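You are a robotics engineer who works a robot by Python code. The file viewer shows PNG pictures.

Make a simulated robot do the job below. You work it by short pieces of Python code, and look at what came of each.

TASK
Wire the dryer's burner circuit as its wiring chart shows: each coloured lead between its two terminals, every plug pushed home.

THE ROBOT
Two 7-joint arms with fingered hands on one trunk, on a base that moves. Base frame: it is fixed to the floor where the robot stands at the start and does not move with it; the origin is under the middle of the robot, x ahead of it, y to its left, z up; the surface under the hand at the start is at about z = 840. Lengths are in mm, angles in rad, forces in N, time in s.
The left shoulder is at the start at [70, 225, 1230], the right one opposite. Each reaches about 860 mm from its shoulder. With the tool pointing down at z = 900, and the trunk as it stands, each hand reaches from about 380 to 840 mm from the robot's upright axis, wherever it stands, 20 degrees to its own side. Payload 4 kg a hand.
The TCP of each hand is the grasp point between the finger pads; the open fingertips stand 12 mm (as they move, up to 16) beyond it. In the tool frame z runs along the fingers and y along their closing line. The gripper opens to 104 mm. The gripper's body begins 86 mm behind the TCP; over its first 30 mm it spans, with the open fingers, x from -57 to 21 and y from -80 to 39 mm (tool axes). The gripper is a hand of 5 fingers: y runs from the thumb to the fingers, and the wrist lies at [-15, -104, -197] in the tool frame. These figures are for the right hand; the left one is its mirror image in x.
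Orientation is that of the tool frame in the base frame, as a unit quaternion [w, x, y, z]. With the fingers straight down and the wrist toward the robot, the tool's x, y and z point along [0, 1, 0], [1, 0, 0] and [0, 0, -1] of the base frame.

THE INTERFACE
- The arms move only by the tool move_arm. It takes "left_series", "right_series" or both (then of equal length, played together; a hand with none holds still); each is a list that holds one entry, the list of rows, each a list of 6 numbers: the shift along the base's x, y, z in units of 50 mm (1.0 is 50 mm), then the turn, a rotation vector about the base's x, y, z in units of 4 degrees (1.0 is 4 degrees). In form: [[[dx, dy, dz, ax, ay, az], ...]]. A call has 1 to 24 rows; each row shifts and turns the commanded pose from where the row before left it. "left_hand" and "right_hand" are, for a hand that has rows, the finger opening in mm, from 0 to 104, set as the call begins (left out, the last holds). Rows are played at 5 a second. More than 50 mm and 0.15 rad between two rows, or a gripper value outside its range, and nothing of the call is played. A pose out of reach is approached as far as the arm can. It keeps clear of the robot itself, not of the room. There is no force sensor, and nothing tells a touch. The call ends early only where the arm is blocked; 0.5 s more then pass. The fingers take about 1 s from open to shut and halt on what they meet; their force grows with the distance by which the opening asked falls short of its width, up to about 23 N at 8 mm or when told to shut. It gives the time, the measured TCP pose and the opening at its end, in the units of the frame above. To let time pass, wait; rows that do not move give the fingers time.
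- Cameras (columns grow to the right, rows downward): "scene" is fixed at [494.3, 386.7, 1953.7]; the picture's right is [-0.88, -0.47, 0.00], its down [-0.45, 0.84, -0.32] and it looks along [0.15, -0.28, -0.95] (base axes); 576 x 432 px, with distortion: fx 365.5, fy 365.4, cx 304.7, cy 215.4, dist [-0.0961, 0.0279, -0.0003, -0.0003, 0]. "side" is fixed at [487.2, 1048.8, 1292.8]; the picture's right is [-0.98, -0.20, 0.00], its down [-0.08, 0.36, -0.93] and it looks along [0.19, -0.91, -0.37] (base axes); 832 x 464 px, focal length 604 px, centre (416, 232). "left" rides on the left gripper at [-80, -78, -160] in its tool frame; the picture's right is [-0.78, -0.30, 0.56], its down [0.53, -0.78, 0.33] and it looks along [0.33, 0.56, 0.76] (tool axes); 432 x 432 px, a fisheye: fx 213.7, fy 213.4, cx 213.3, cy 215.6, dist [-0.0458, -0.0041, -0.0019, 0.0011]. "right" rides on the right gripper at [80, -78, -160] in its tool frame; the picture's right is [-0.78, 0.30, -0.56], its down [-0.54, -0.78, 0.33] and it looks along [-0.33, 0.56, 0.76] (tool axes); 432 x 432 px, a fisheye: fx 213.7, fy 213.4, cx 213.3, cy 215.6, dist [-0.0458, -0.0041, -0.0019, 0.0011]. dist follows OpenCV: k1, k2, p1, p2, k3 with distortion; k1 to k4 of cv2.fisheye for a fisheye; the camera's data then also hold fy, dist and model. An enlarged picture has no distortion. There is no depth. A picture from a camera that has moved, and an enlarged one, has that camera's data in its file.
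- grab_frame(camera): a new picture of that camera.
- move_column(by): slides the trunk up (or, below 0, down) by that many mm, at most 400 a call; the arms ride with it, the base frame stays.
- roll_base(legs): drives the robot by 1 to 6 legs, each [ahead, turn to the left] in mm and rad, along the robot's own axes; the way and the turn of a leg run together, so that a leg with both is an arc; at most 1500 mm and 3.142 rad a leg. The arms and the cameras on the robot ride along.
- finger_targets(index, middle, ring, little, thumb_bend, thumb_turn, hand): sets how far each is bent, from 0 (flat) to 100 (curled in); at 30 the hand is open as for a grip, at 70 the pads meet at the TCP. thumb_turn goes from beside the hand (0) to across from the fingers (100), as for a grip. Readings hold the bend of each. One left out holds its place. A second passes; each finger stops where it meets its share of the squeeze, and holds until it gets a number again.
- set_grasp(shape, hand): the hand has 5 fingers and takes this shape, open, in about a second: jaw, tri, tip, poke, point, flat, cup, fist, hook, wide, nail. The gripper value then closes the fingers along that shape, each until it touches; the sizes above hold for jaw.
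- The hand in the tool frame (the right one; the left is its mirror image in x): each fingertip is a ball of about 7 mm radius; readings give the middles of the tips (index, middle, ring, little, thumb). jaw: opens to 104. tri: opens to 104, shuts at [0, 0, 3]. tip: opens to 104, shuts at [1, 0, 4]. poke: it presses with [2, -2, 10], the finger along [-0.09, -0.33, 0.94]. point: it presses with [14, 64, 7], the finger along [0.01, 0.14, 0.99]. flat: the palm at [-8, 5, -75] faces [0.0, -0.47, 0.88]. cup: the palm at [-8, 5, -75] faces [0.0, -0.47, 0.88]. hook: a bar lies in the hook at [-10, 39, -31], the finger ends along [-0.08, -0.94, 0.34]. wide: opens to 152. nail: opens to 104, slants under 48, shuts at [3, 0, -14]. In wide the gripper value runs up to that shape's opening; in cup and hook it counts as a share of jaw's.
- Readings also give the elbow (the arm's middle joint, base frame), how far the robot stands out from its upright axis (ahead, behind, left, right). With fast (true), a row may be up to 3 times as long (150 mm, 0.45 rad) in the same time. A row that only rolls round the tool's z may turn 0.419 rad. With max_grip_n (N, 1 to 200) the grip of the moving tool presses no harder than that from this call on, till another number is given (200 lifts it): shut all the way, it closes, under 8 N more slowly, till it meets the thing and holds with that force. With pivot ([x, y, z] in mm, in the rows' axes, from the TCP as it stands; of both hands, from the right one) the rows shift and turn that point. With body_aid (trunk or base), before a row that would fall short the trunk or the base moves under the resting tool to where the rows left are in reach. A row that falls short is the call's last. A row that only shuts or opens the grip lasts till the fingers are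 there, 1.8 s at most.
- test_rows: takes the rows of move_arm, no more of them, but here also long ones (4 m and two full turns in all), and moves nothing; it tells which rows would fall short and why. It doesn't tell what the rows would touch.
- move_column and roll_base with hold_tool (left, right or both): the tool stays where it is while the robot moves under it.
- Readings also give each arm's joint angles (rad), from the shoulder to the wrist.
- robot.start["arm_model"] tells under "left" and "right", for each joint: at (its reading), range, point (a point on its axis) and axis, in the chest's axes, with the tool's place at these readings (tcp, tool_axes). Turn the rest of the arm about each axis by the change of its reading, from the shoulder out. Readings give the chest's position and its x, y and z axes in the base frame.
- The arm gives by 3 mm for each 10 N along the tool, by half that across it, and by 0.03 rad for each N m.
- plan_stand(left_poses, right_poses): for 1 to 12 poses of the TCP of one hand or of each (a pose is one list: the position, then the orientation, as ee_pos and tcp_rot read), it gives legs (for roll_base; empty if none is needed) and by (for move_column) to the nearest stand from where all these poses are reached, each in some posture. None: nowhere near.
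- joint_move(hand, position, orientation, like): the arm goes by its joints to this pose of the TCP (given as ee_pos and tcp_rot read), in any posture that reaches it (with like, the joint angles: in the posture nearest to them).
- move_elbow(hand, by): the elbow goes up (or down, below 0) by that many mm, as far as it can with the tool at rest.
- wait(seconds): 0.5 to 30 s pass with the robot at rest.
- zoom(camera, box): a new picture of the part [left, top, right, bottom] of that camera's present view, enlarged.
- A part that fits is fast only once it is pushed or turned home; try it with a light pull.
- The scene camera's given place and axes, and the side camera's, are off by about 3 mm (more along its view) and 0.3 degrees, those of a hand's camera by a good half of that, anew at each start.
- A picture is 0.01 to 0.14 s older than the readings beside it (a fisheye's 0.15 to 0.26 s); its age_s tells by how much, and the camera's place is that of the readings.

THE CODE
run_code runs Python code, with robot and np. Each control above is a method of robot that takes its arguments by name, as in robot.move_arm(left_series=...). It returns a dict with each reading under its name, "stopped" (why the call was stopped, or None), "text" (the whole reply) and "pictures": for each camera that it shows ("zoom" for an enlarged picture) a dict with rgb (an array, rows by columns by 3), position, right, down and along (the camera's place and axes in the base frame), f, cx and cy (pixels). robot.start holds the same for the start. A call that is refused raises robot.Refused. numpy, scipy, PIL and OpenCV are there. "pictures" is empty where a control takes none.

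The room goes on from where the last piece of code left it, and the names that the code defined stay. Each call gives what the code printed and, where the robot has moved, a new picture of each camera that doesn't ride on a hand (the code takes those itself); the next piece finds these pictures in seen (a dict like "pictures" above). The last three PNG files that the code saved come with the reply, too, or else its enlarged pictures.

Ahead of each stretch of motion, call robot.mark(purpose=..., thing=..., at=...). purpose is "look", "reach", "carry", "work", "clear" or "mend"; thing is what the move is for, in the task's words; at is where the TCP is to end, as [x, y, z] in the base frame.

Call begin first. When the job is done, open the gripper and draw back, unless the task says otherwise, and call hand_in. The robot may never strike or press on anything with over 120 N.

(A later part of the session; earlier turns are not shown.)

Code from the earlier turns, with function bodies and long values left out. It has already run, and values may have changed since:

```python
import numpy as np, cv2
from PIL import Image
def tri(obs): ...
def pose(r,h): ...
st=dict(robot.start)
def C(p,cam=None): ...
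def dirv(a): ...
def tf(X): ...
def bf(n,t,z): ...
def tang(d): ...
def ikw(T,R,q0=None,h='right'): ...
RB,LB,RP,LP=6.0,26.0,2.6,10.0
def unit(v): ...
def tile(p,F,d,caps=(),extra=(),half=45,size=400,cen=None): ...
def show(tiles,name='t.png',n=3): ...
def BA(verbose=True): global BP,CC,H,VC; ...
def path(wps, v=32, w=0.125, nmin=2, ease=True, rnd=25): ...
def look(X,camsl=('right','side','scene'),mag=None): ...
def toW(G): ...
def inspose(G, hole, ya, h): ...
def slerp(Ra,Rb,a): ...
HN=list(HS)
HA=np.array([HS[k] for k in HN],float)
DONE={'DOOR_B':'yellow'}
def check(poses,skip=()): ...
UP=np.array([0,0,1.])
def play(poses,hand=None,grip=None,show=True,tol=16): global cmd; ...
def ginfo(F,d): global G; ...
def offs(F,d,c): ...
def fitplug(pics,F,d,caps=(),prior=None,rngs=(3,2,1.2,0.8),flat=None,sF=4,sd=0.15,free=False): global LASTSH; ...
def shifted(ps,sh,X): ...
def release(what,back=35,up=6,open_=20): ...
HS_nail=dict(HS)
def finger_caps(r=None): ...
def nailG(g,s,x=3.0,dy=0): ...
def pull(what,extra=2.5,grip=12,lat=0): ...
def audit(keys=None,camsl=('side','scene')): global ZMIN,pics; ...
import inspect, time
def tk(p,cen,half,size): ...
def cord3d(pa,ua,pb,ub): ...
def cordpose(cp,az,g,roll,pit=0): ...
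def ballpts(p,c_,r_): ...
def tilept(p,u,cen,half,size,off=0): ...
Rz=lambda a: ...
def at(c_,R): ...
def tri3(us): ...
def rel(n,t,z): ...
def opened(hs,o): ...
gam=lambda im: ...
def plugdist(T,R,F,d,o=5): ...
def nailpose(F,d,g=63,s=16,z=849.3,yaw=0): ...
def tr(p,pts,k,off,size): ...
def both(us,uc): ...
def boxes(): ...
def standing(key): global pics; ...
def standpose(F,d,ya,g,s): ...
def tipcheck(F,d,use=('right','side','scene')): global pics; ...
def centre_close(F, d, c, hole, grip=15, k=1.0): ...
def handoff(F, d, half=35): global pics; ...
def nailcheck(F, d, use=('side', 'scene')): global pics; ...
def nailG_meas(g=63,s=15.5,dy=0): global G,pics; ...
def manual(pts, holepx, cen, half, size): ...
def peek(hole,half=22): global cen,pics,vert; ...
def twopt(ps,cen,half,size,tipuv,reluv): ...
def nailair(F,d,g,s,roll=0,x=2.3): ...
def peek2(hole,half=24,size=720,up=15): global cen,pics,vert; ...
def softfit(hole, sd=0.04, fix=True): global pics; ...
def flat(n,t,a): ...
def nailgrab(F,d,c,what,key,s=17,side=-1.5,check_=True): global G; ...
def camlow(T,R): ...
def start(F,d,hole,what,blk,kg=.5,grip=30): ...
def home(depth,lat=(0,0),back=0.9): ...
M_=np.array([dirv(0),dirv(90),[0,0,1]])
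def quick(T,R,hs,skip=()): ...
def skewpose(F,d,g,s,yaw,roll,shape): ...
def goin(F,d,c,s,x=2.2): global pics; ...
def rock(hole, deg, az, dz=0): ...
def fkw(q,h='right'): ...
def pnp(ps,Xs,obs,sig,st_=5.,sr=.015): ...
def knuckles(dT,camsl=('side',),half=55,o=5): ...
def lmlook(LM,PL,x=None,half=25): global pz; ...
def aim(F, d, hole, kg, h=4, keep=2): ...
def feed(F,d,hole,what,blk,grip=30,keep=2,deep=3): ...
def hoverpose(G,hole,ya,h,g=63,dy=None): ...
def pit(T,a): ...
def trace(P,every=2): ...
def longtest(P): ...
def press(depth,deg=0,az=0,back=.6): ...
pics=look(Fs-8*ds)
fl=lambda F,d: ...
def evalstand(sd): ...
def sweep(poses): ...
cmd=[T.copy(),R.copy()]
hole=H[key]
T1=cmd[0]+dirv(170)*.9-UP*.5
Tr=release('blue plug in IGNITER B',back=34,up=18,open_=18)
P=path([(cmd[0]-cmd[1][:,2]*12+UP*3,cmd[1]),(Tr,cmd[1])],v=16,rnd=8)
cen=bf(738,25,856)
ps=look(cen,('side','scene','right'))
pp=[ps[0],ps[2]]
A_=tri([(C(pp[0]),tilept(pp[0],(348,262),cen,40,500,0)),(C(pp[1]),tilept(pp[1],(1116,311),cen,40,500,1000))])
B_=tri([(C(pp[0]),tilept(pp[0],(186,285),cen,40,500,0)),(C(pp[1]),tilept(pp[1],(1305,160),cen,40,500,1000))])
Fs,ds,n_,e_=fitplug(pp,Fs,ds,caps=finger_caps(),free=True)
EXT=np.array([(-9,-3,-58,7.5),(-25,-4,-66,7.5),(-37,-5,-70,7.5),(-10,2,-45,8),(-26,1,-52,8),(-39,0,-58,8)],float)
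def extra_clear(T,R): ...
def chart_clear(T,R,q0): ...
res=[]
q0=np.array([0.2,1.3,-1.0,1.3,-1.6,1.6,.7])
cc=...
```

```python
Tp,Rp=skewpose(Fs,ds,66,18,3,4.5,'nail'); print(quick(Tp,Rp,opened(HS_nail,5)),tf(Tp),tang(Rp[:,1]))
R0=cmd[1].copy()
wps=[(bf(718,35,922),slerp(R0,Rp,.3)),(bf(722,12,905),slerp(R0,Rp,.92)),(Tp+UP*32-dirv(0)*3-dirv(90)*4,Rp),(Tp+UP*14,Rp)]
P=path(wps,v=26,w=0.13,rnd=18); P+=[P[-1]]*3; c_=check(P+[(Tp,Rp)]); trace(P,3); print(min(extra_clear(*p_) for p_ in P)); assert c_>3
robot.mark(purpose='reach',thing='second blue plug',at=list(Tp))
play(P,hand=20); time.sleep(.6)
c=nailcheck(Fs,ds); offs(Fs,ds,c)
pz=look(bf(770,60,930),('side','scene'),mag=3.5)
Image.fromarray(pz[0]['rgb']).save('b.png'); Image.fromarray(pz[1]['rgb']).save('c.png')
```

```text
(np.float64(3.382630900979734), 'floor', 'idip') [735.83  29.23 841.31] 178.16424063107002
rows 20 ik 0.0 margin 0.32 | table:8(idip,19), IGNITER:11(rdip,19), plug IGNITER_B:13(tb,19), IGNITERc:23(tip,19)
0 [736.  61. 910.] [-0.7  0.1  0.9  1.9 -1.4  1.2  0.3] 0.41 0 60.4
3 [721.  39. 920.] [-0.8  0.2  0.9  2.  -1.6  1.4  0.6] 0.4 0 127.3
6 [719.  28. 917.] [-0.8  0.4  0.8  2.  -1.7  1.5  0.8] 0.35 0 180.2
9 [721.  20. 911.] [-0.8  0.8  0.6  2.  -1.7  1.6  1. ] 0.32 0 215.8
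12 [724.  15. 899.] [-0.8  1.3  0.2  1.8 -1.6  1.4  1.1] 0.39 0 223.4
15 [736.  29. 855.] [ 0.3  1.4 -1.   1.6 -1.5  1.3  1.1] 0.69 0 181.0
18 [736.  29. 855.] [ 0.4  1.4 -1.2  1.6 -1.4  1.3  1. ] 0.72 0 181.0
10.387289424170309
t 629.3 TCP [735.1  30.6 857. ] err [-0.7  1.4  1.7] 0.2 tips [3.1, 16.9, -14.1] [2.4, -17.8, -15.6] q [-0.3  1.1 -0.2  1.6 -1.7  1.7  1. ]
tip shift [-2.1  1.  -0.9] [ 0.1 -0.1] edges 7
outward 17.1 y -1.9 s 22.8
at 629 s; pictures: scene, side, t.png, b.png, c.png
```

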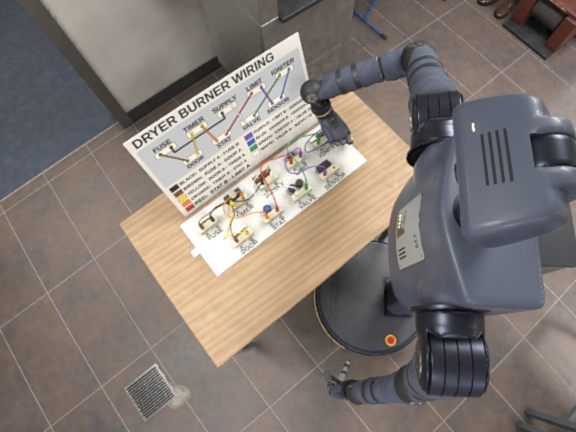

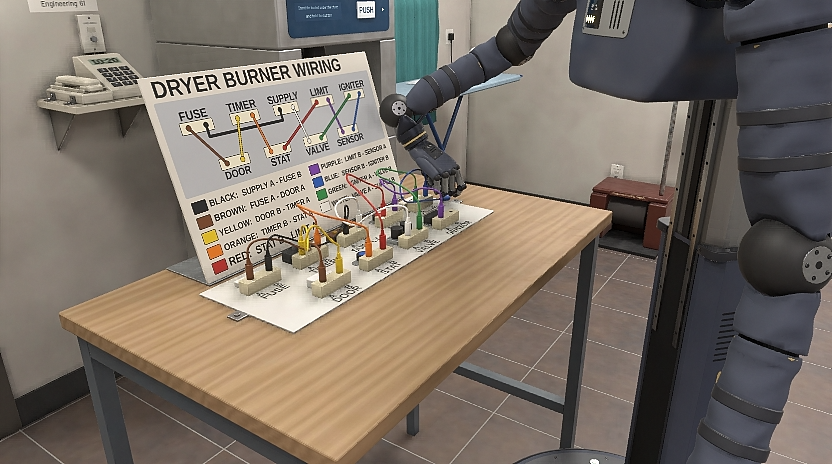

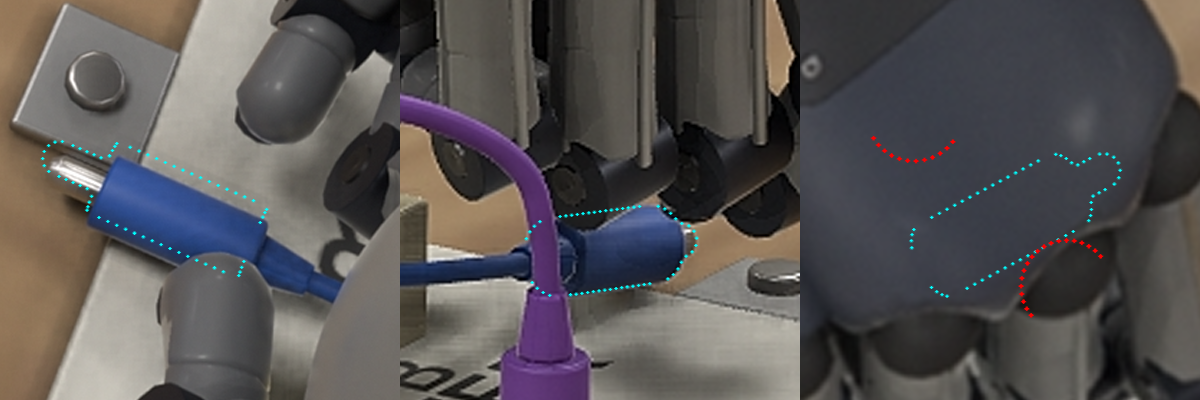

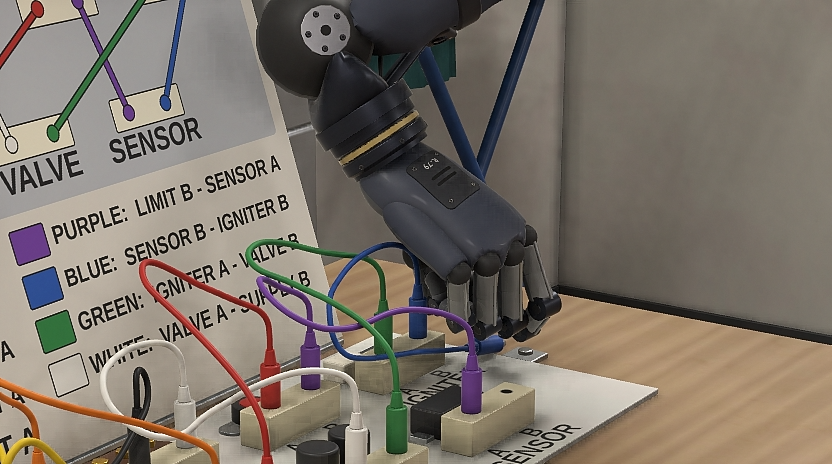

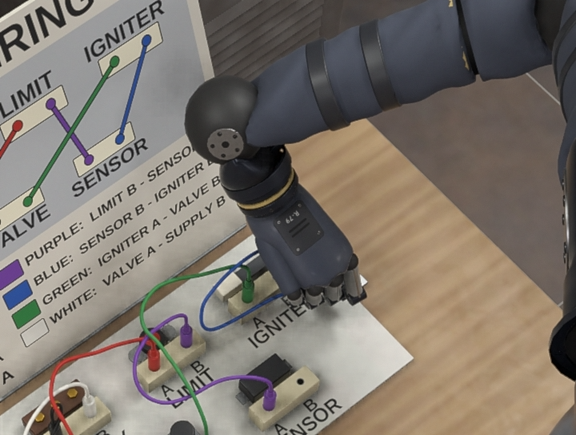

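```python
def handrel(Fs,ds):
    global pics
    pics=look(Fs-8*ds,('right','side'))
    Fh,dh,n_,e_=fitplug(pics[:1],Fs,ds,caps=finger_caps(),rngs=(5,3,2,1.2,.8),sF=2.,sd=.03); print('hand true-read',tf(Fs-Fh).round(1),n_,round(e_,2),round(tang(dh),1))
    Tm,Rm_=pose(st,'right'); ft=np.array(st['right_fingertips']); c0=Tm+Rm_@((ft[0]+ft[4])/2); c=c0+(Fs-Fh); offs(Fs,ds,c); offs(Fs,ds,c0)
    show([tile(pics[0],Fh,dh,half=30,size=500,cen=Fs-8*ds),tile(pics[1],Fs,ds,half=30,size=500,cen=Fs-8*ds,extra=[c,c0])]); return c,c0
c,c0=handrel(Fs,ds)
Rp=cmd[1].copy(); dt=Rp.T@ds; outw=Rp@unit(np.array([-dt[2],0,dt[0]])); D=Fs-18*ds-outw*3.0-c; print(tf(D)); T0=cmd[0].copy()
P=[(T0+D*[b_,b_,a],Rp) for a,b_ in((.3,.5),(.65,.9),(.9,1),(1,1),(1,1),(1,1),(1,1))]; check(P)
```

```text
hand true-read [-2.  -1.2  0.6] [50] 0.07 -95.1
outward 18.9 y -1.5 s 21.0
outward 18.0 y 0.4 s 22.1
[  2.71  -0.29 -16.09]
rows 7 ik 0.0 margin 0.62 | table:6(idip,3), IGNITER:8(ldip,3), plug IGNITER_B:12(ldip,2), plug IGNITER_A:21(p1,3)
at 629 s; pictures: scene, side, t.png
```

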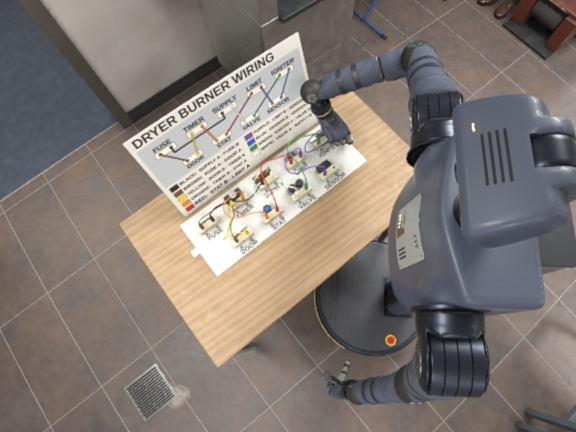

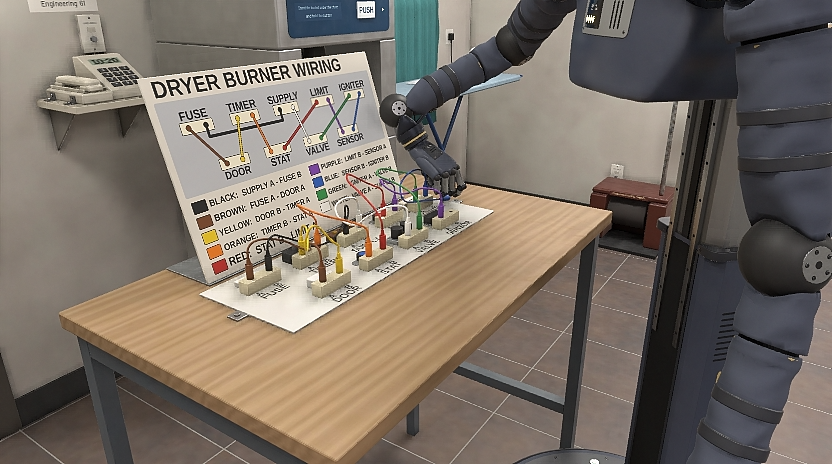

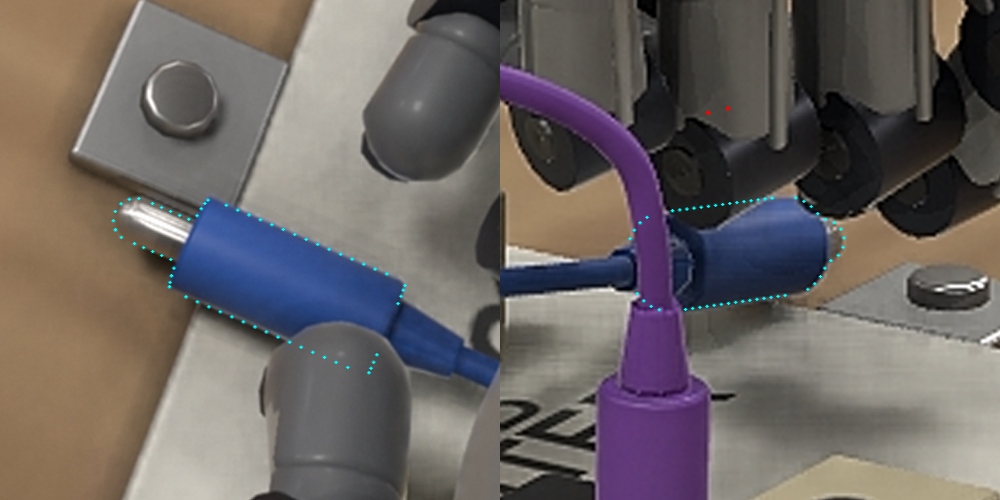

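```python
D[2]+=.6; P=[(T0+D*[b_,b_,a],Rp) for a,b_ in((.3,.5),(.65,.9),(.9,1),(1,1),(1,1),(1,1),(1,1))]; play(P); time.sleep(.6)
c,c0=handrel(Fs,ds)
```

```text
t 630.8 TCP [736.1  28.5 840.5] err [-2.5 -0.4  0.7] 0.2 tips [3.1, 16.9, -14.1] [2.4, -17.8, -15.6] q [-0.2  1.1 -0.2  1.6 -1.8  1.6  1. ]
hand true-read [-4.  -1.7 -0. ] [51] 0.09 -95.2
outward 2.7 y -3.5 s 15.3
outward 2.1 y 0.3 s 17.2
at 631 s; pictures: scene, side, t.png
```

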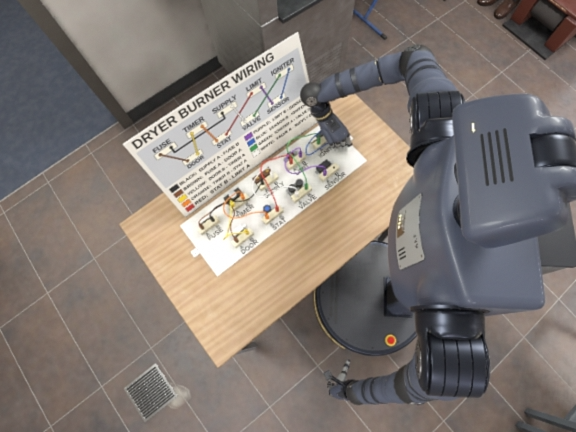

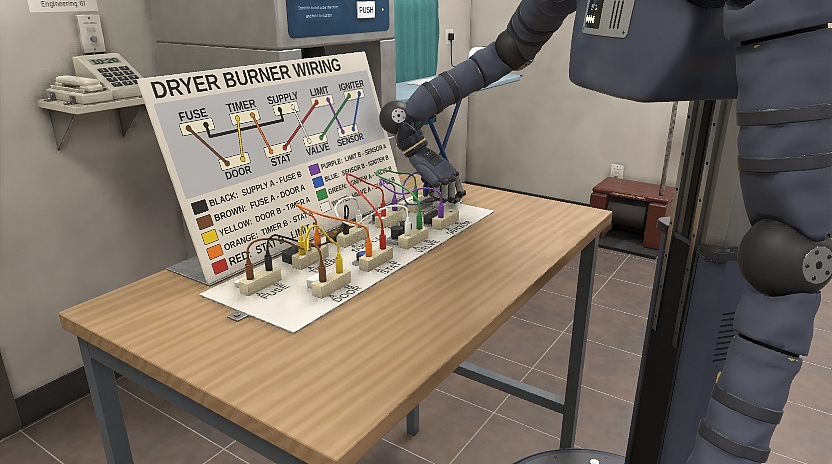

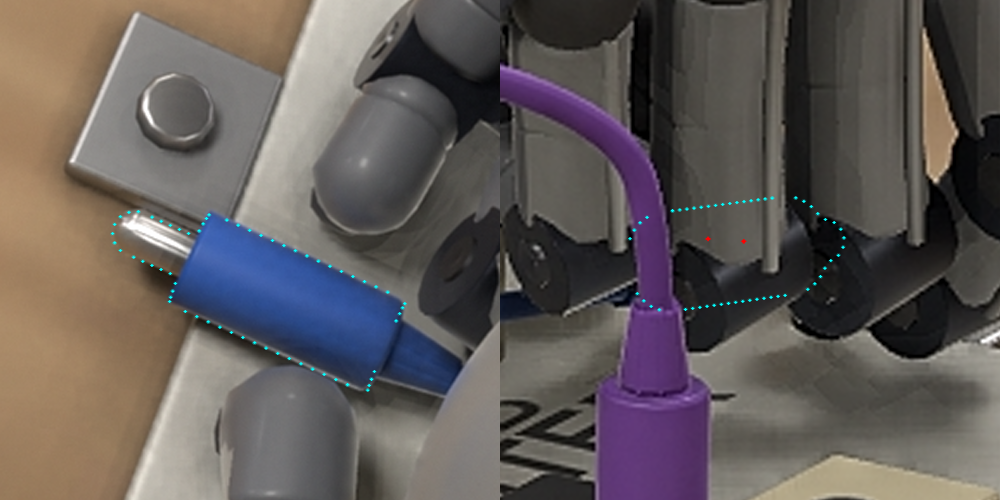

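```python
key='SENSOR_B'; hole=H[key]; Tg=cmd[0]-Rp[:,1]*2.6-ds*2.0+outw*.4
play([(Tg,Rp)]*6,hand=0,grip=6)
robot.mark(purpose='carry',thing='second blue plug to SENSOR B',at=list(hole+UP*25))
play([(Tg+UP*z+(dirv(180)*.25+dirv(-90)*.15)*z,Rp) for z in(5,13,22,28,28,28,28)],hand=0,grip=16); time.sleep(.6)
G=nailG(66,17.5,2.5,dy=-3); F,d=toW(G); pics=look(F-8*d,('right','side'))
F,d,n,e=fitplug(pics[:1],F,d,caps=finger_caps(),sF=1.0,sd=.05); ginfo(F,d); print(n,e)
show([tile(p,F,d,half=30,size=500,cen=F-10*d) for p in pics])
pz=look(bf(740,80,900),('side','scene'),mag=4)
Image.fromarray(pz[0]['rgb']).save('b.png'); Image.fromarray(pz[1]['rgb']).save('c.png')
```

```text
t 632.5 TCP [739.4  32.1 842.6] err [-1.9  1.2  2.6] 0.2 tips [3.3, 8.9, -13.9] [3.0, -13.9, -15.6] q [-0.2  1.1 -0.2  1.6 -1.8  1.6  1. ]
t 634.0 TCP [733.8  27.3 870. ] err [-0.5  0.6  2. ] 0.2 tips [2.7, 8.5, -12.9] [3.0, -13.9, -15.6] q [-0.3  1.1 -0.2  1.7 -1.7  1.6  1.1]
gamma 62.5 dy 2.9 s 19.4 outward 4.3 tip dist 22.4
[46] 0.07507343765103036
at 634 s; pictures: scene, side, t.png, b.png, c.png
```

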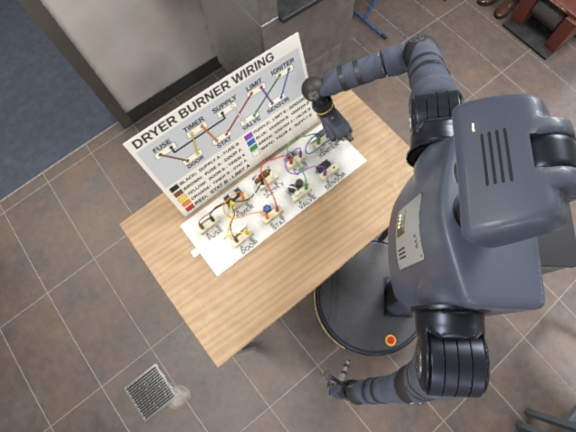

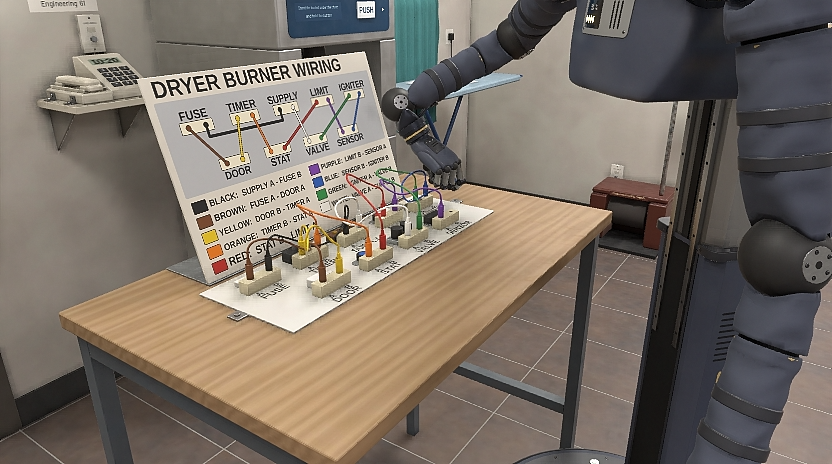

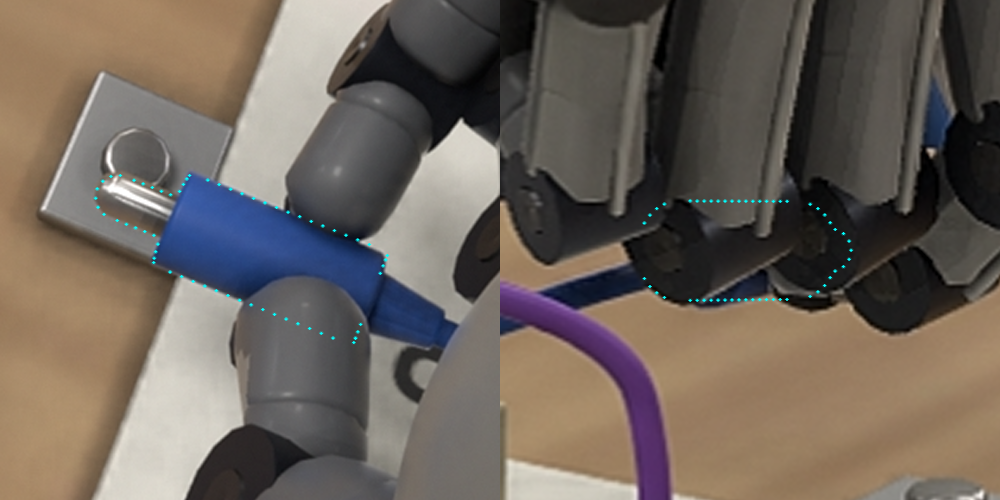

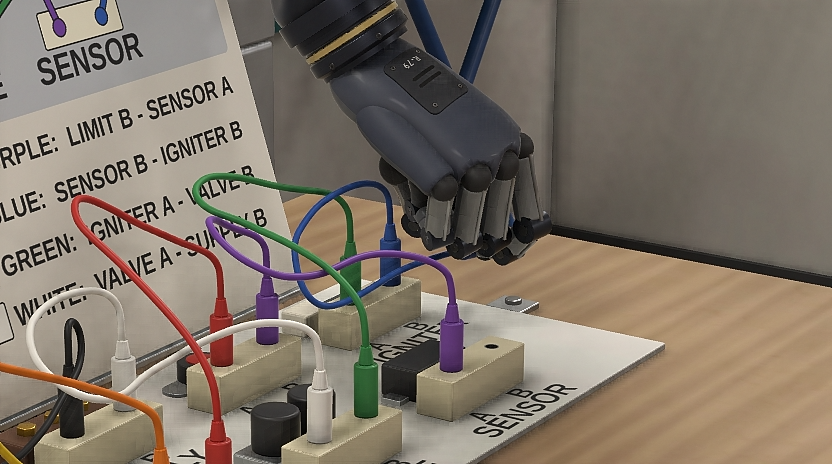

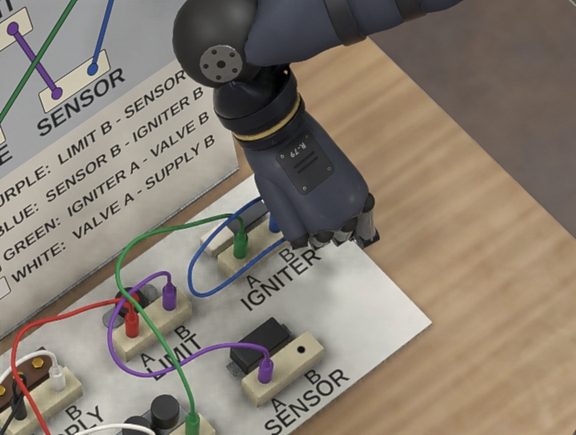

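```python
Th,Rh=hoverpose(nailG(69,19,3,dy=-1),hole,116,8,62.5,dy=-3); R0=cmd[1].copy()
Tend=inspose(nailG(62.5,19,3,dy=-3),hole,116,-10.5)[0]; print(camlow(Tend,Rh))
wps=[(bf(705,25,902),slerp(R0,Rh,.2)),(bf(652,70,925),slerp(R0,Rh,.8)),(bf(646,112,925),Rh),(Th+UP*14-Rh[:,2]*11,Rh),(Th,Rh)]
P=path(wps,v=24,w=0.11,rnd=16); P+=[P[-1]]*2; c_=check(P+[(Tend,Rh)][:24-len(P)],skip=['SENSOR']); assert c_>3; trace(P,4)
play(P); time.sleep(.6); peek2(hole,half=22,up=12)
pz=look(bf(700,120,900),('side','scene'),mag=4)
Image.fromarray(pz[0]['rgb']).save('b.png'); Image.fromarray(pz[1]['rgb']).save('c.png')
```

```text
(np.float64(23.0), array([530.,  -8., 864.]), 553)
rows 22 ik 0.0 margin 0.36 | plug SENSOR_A:7(idip,18), plug IGNITER_B:21(ldip,0), SENSORc:22(ttip,21), table:24(cam,21)
0 [729.  26. 874.] [-0.2  1.4 -0.6  1.7 -1.5  1.3  1.1] 0.7 0 199.1
4 [697.  32. 905.] [ 0.   1.8 -1.1  2.  -1.   0.5  0.8] 0.49 0 210.4
8 [674.  51. 915.] [ 0.5  1.9 -1.8  2.1  0.3  0.2 -0.6] 0.38 0 171.0
12 [652.  72. 925.] [-0.2  1.7 -1.5  2.1  1.4  0.9 -1.7] 0.36 0 118.2
16 [657. 128. 919.] [-0.2  1.4 -1.4  2.1  1.4  1.1 -1.9] 0.43 0 59.8
20 [668. 137. 901.] [-0.2  1.4 -1.4  2.   1.5  1.1 -1.9] 0.49 0 41.6
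t 638.3 TCP [666.6 140.6 902.9] err [-1.6  3.5  1.6] 0.4 tips [3.5, 8.7, -13.0] [3.0, -13.9, -15.6] q [-0.9  0.   0.5  2.  -1.2  0.8  0.2]
at 638 s; pictures: scene, side, u.png, b.png, c.png
```

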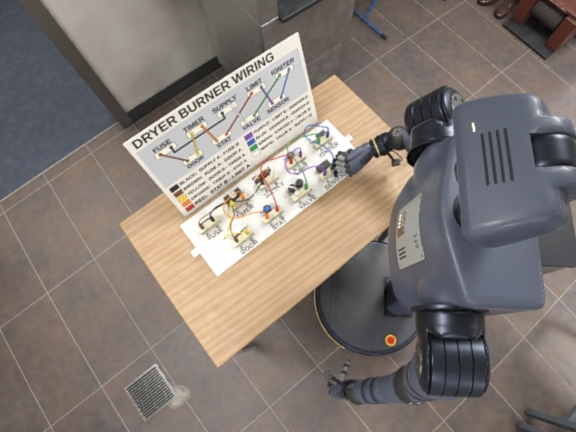

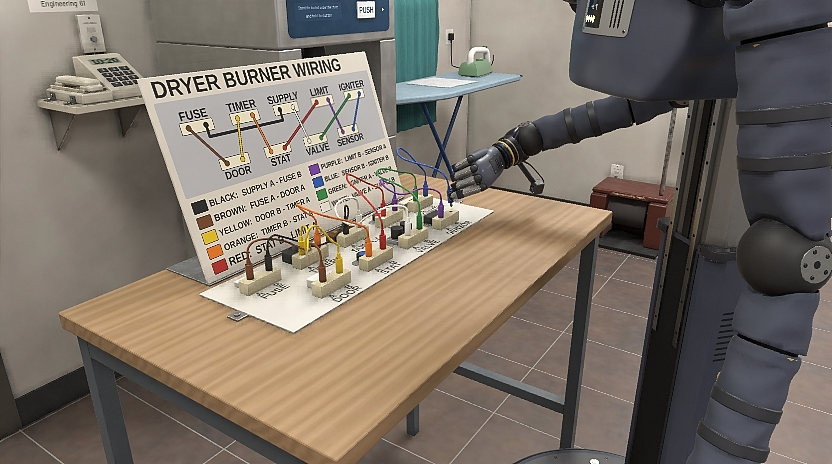

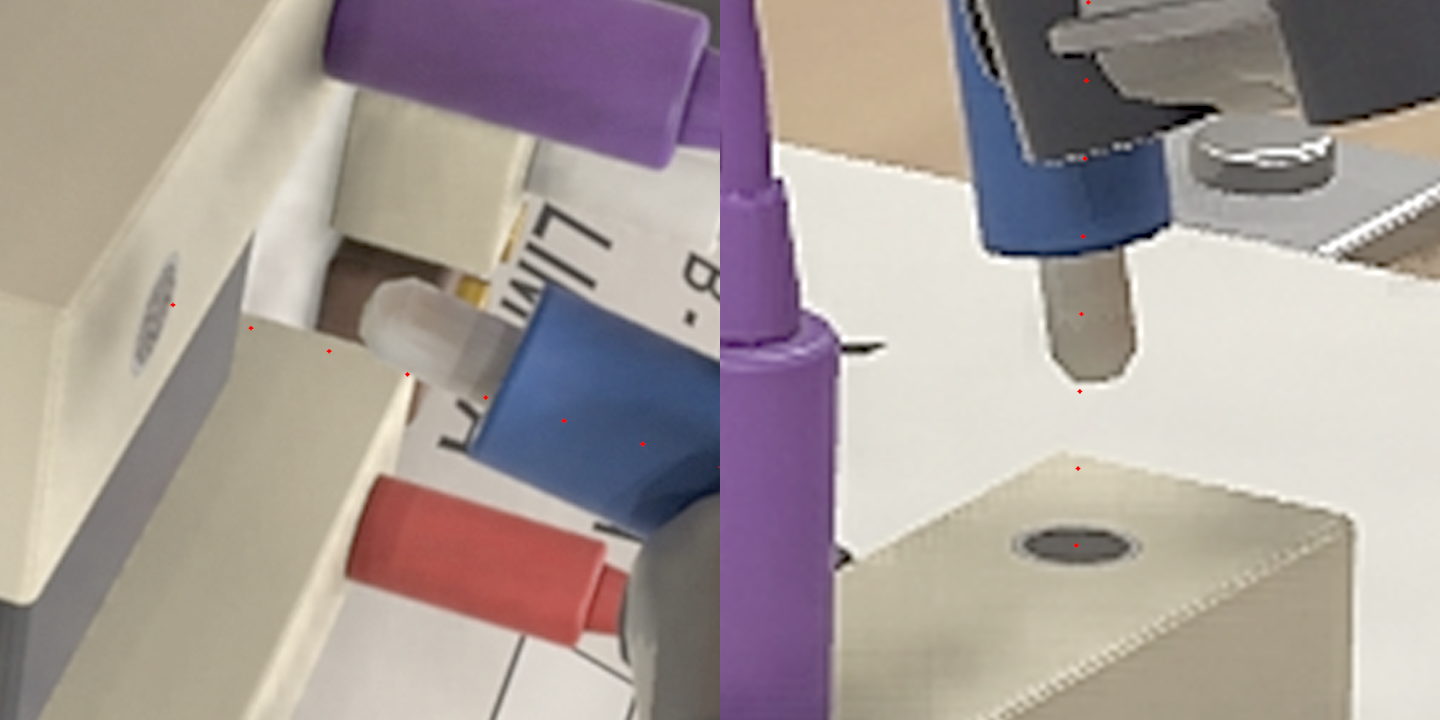

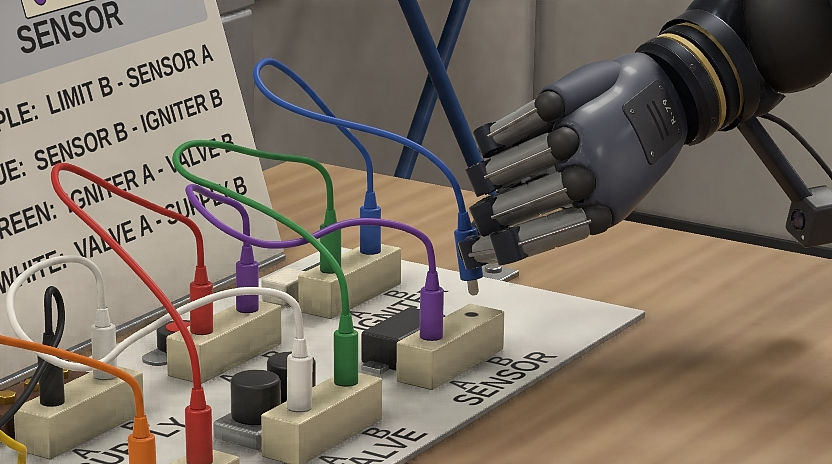

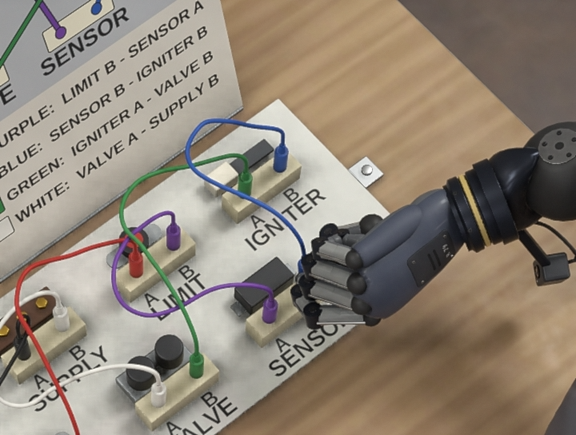

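```python
F,d,sh=manual([[(-10,(366,305)),(0,(510,368)),(8,(632,425))],[(-10,(1098,381)),(0,(1078,231)),(8,(1060,110))]],(155,314),cen,22,720); print(sh); ginfo(F,d)
Ta,Ra=aim(F,d,hole,.15,h=3.5,keep=2.5); print(camlow(Ta-UP*14,Ra))
P=path([(Ta,Ra)],v=4,w=0.05,ease=False)+[(Ta,Ra)]*3; check(P,skip=['SENSOR']); play(P); time.sleep(.6); peek2(hole,half=20,up=10)
```

```text
tip-hole [-3.   2.9 11.8] tilt [9.7 1. ] res [-0.3 -0.1  0.   0.  -0.2 -0.3  0.   0.2 -0.1 -0.2 -0.1 -0.6 -0.3  0.1]
[-1.07  0.58]
gamma 71.9 dy 0.5 s 17.2 outward 3.2 tip dist 22.6
(np.float64(16.3), array([536., -10., 857.]), 559)
rows 6 ik 0.0 margin 0.24 | plug SENSOR_A:7(idip,0), SENSORc:29(ttip,2), table:31(cam,2), plug IGNITER_A:75(tip,2)
t 639.6 TCP [668.8 135.7 894.9] err [-1.8  1.3  1.6] 0.2 tips [3.5, 8.7, -13.0] [3.0, -13.9, -15.6] q [-0.9  0.   0.5  2.  -1.2  0.8  0.1]
at 640 s; pictures: scene, side, u.png
```

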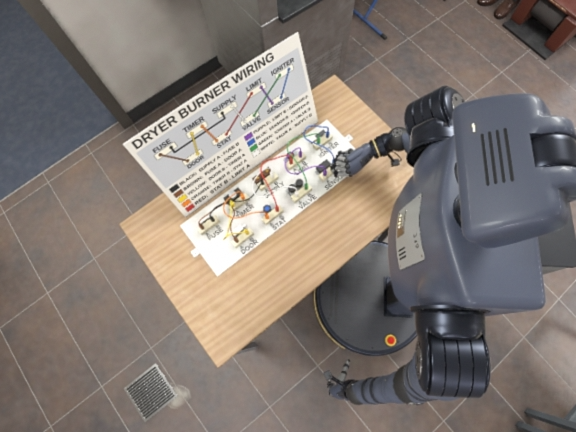

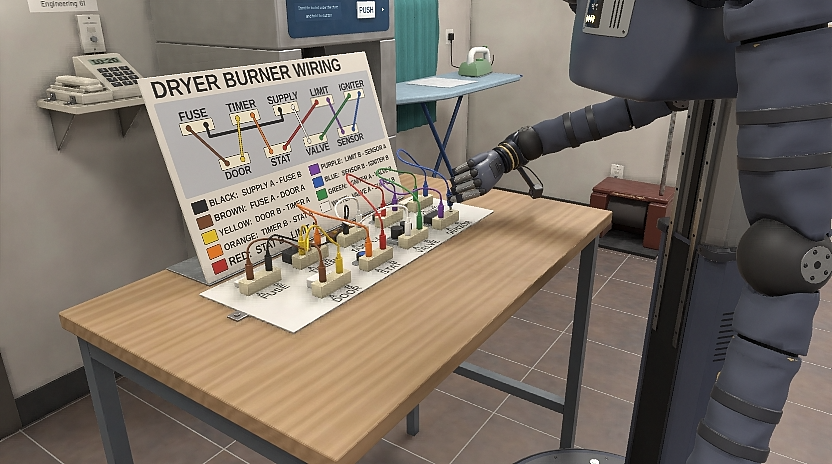

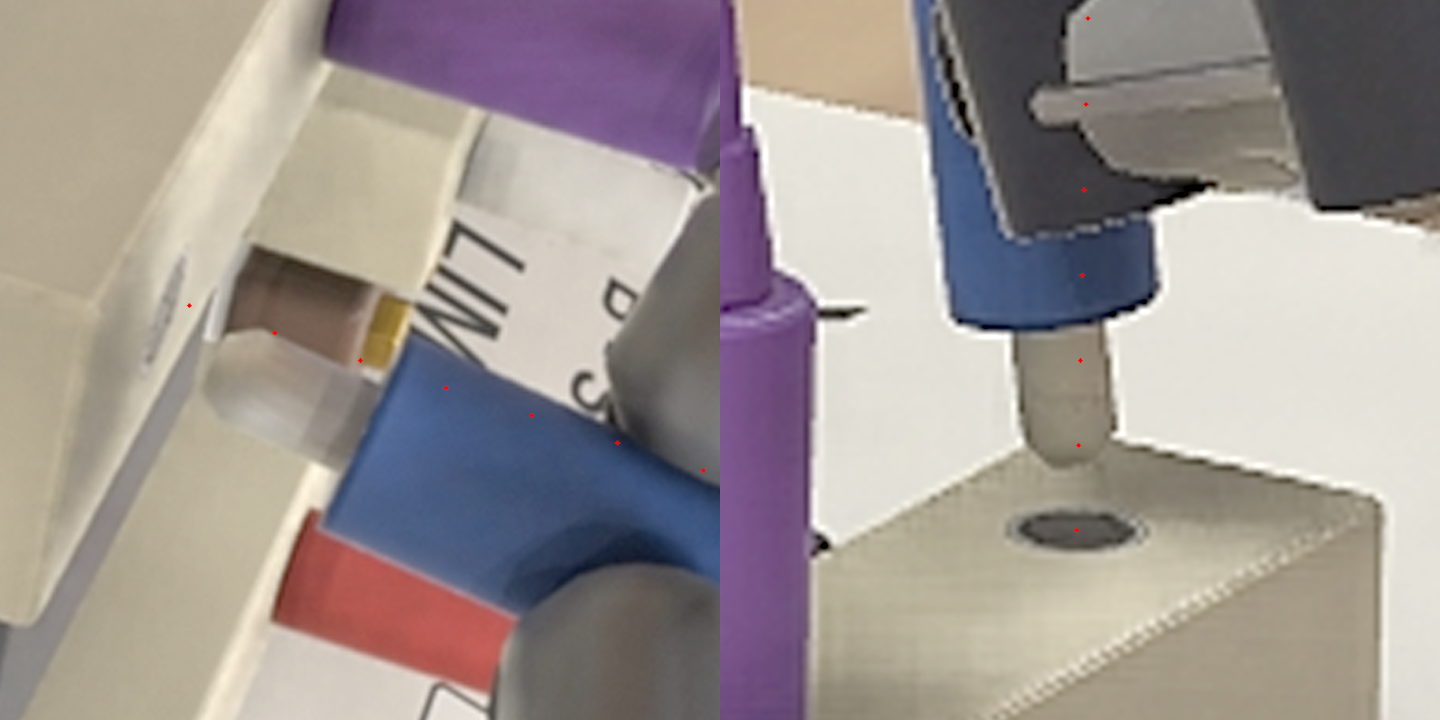

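```python
F,d,sh=manual([[(-10,(210,360)),(0,(367,432)),(8,(502,495))],[(-10,(1071,466)),(0,(1056,303)),(8,(1038,168))]],(165,315),cen,20,720)
off=F+LP*d-hole; off[2]=0
feed(F+off*.25,d,hole,'blue plug into SENSOR B','SENSOR',grip=16,deep=1.5)
```

```text
tip-hole [ 1.1 -1.3  2.9] tilt [8.3 0.3] res [-0.3 -0.1  0.1  0.  -0.1 -0.2  0.1  0.3 -0.2 -0.3 -0.  -0.4 -0.2  0.1]
rows 9 ik 0.0 margin 0.24 | plug SENSOR_A:7(idip,0), table:22(cam,7), SENSORc:22(ttip,7), VALVE:74(idip,2)
lat [-3.3 -1.6  0. ] camera (np.float64(15.9), array([532., -10., 857.]), 555)
t 641.5 TCP [666.3 134.1 885.7] err [ 0.4 -0.2  1.7] 0.2 tips [3.3, 8.3, -14.4] [2.1, -13.0, -15.3] q [-0.9 -0.   0.5  2.  -1.2  0.8  0.1]
at 642 s; pictures: scene, side, t.png
```

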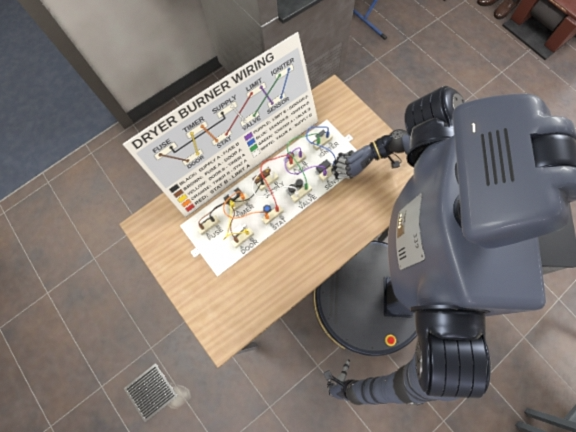

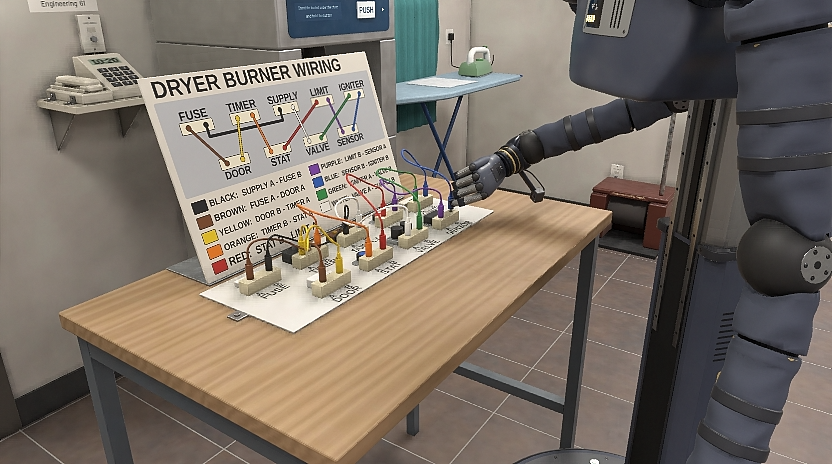

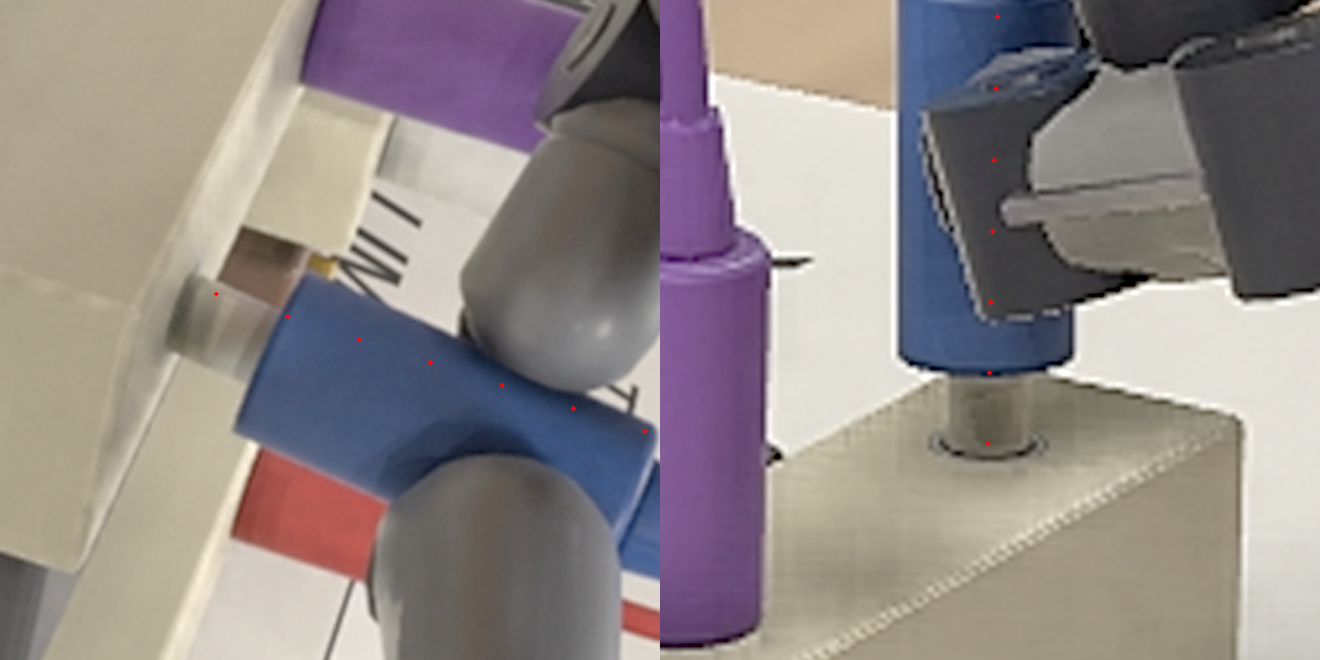

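```python
Tn,Rn=rock(hole,4.6,148); print(camlow(Tn-UP*9,Rn))
P=[((cmd[0]+Tn)/2,slerp(cmd[1],Rn,.5))]+[(Tn-UP*8.5*a,Rn) for a in(0,.14,.36,.6,.81,1,1,1,1)]; check(P,skip=['SENSOR'])
play(P,hand=0,grip=30); time.sleep(.6); peek(hole)
```

```text
(np.float64(9.5), array([532., -10., 850.]), 554)
rows 10 ik 0.0 margin 0.22 | plug SENSOR_A:10(idip,0), table:11(cam,6), SENSORc:17(ttip,6), VALVE:72(idip,6)
t 643.6 TCP [663.8 137.  879.9] err [-0.9  1.9  4. ] 0.1 tips [4.3, 8.5, -14.5] [0.9, -11.8, -15.1] q [-0.9 -0.   0.5  2.  -1.2  0.8 -0. ]
at 644 s; pictures: scene, side, t.png
```

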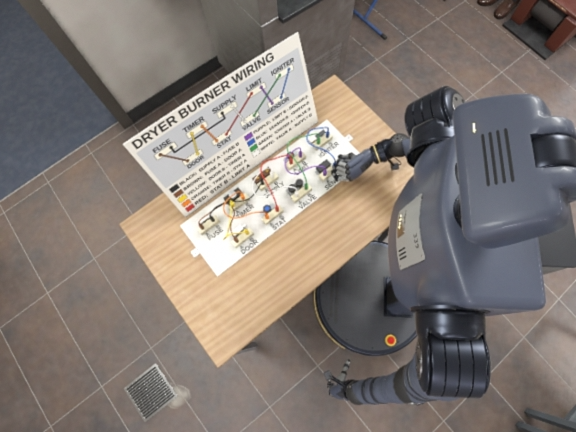

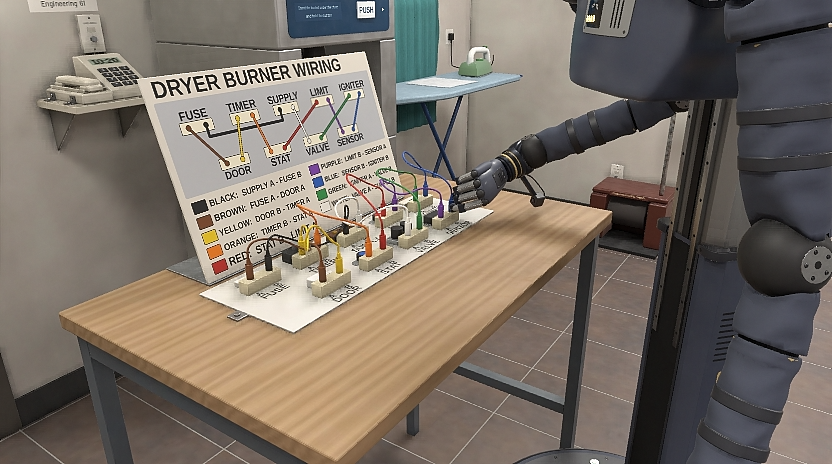

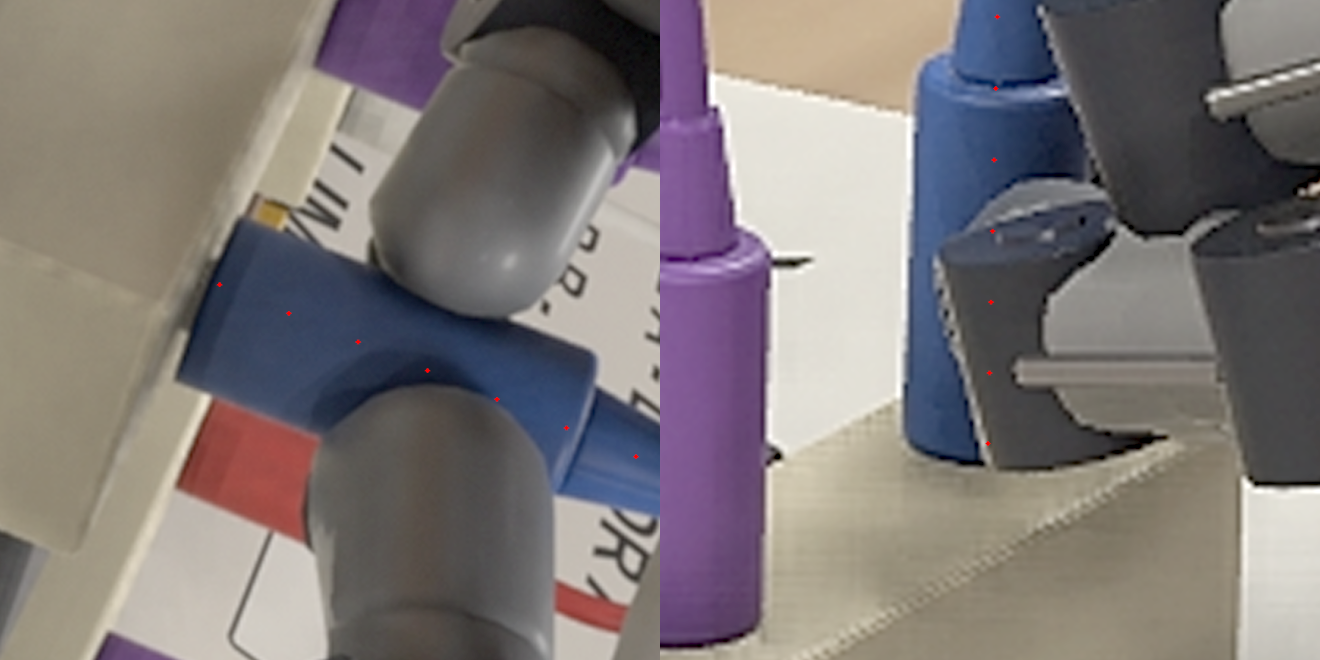

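```python
Ra=cmd[1]; T1=cmd[0]+dirv(-10)*.7; print(camlow(T1-UP*3,Ra))
play([(T1-UP*2.8*a,Ra) for a in(.3,.7,1,1,1,1)]); time.sleep(.6); peek(hole)
```

```text
(np.float64(7.0), array([533., -10., 848.]), 555)
t 644.9 TCP [664.8 136.3 878.5] err [-0.6  1.3  5.4] 0.3 tips [4.3, 8.5, -14.5] [0.9, -11.8, -15.1] q [-0.9 -0.   0.5  1.9 -1.2  0.8 -0. ]
at 645 s; pictures: scene, side, t.png
```

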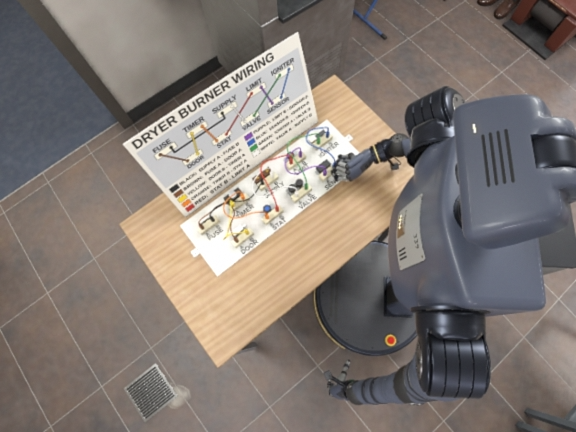

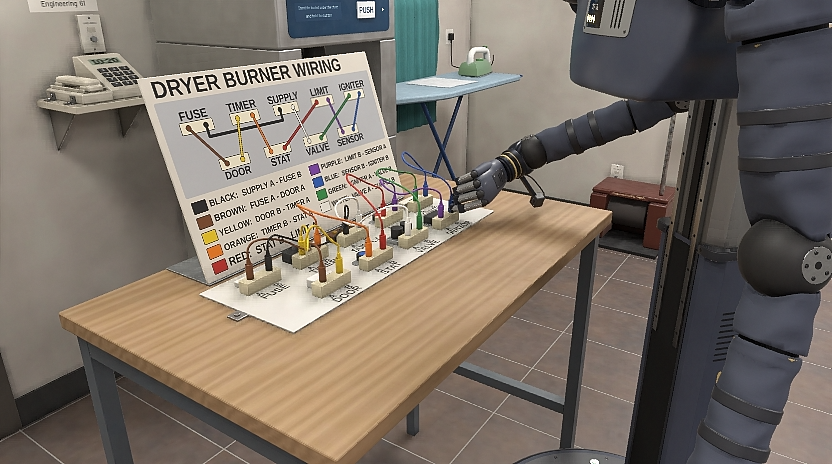

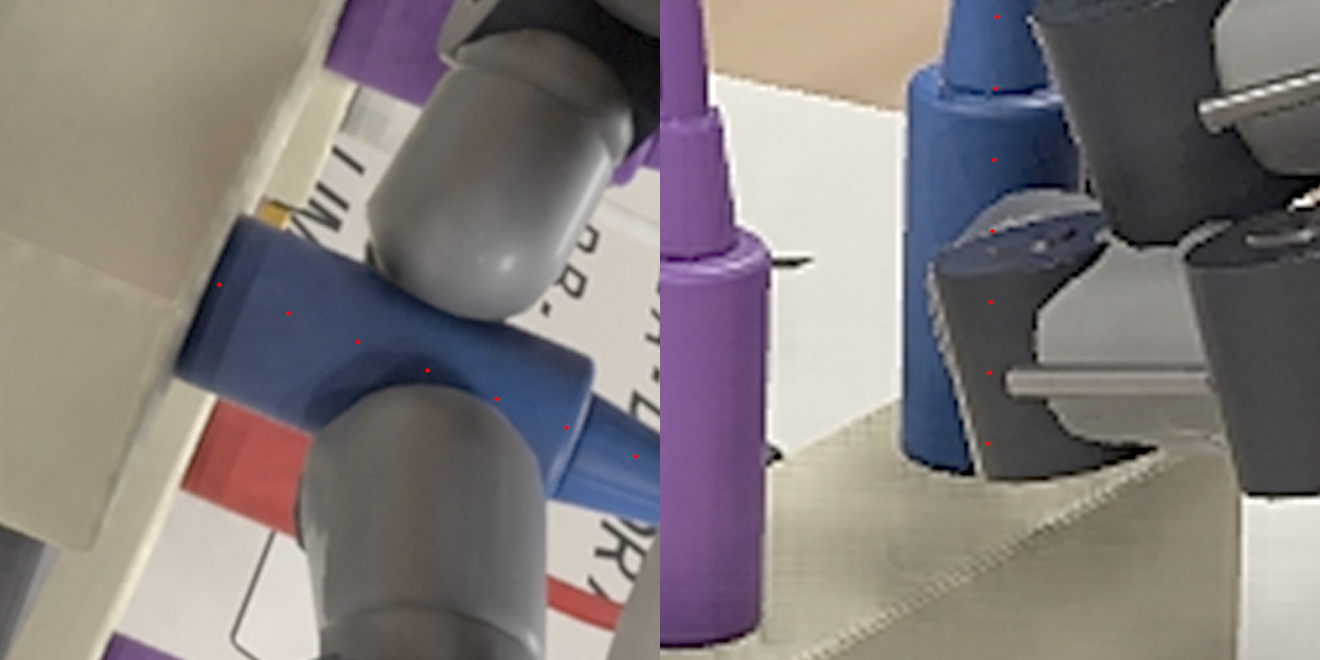

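```python
T1=cmd[0]-UP*.8; play([(T1,cmd[1])]*2)
pull('blue plug in SENSOR B',extra=-1.4,grip=14); peek(hole)
pz=look(bf(690,120,900),('side','scene'),mag=4)
Image.fromarray(pz[0]['rgb']).save('b.png'); Image.fromarray(pz[1]['rgb']).save('c.png')
```

```text
t 645.4 TCP [664.6 136.4 878.3] err [-0.7  1.4  6. ] 0.1 tips [4.3, 8.5, -14.5] [0.9, -11.8, -15.1] q [-0.9 -0.   0.5  1.9 -1.2  0.8 -0.1]
t 646.9 TCP [664.1 137.9 879.5] err [-1.3  2.9  1.8] 0.2 tips [4.3, 8.5, -14.5] [3.5, -13.3, -13.5] q [-0.9 -0.   0.5  2.  -1.2  0.8 -0. ]
at 647 s; pictures: scene, side, t.png, b.png, c.png
```

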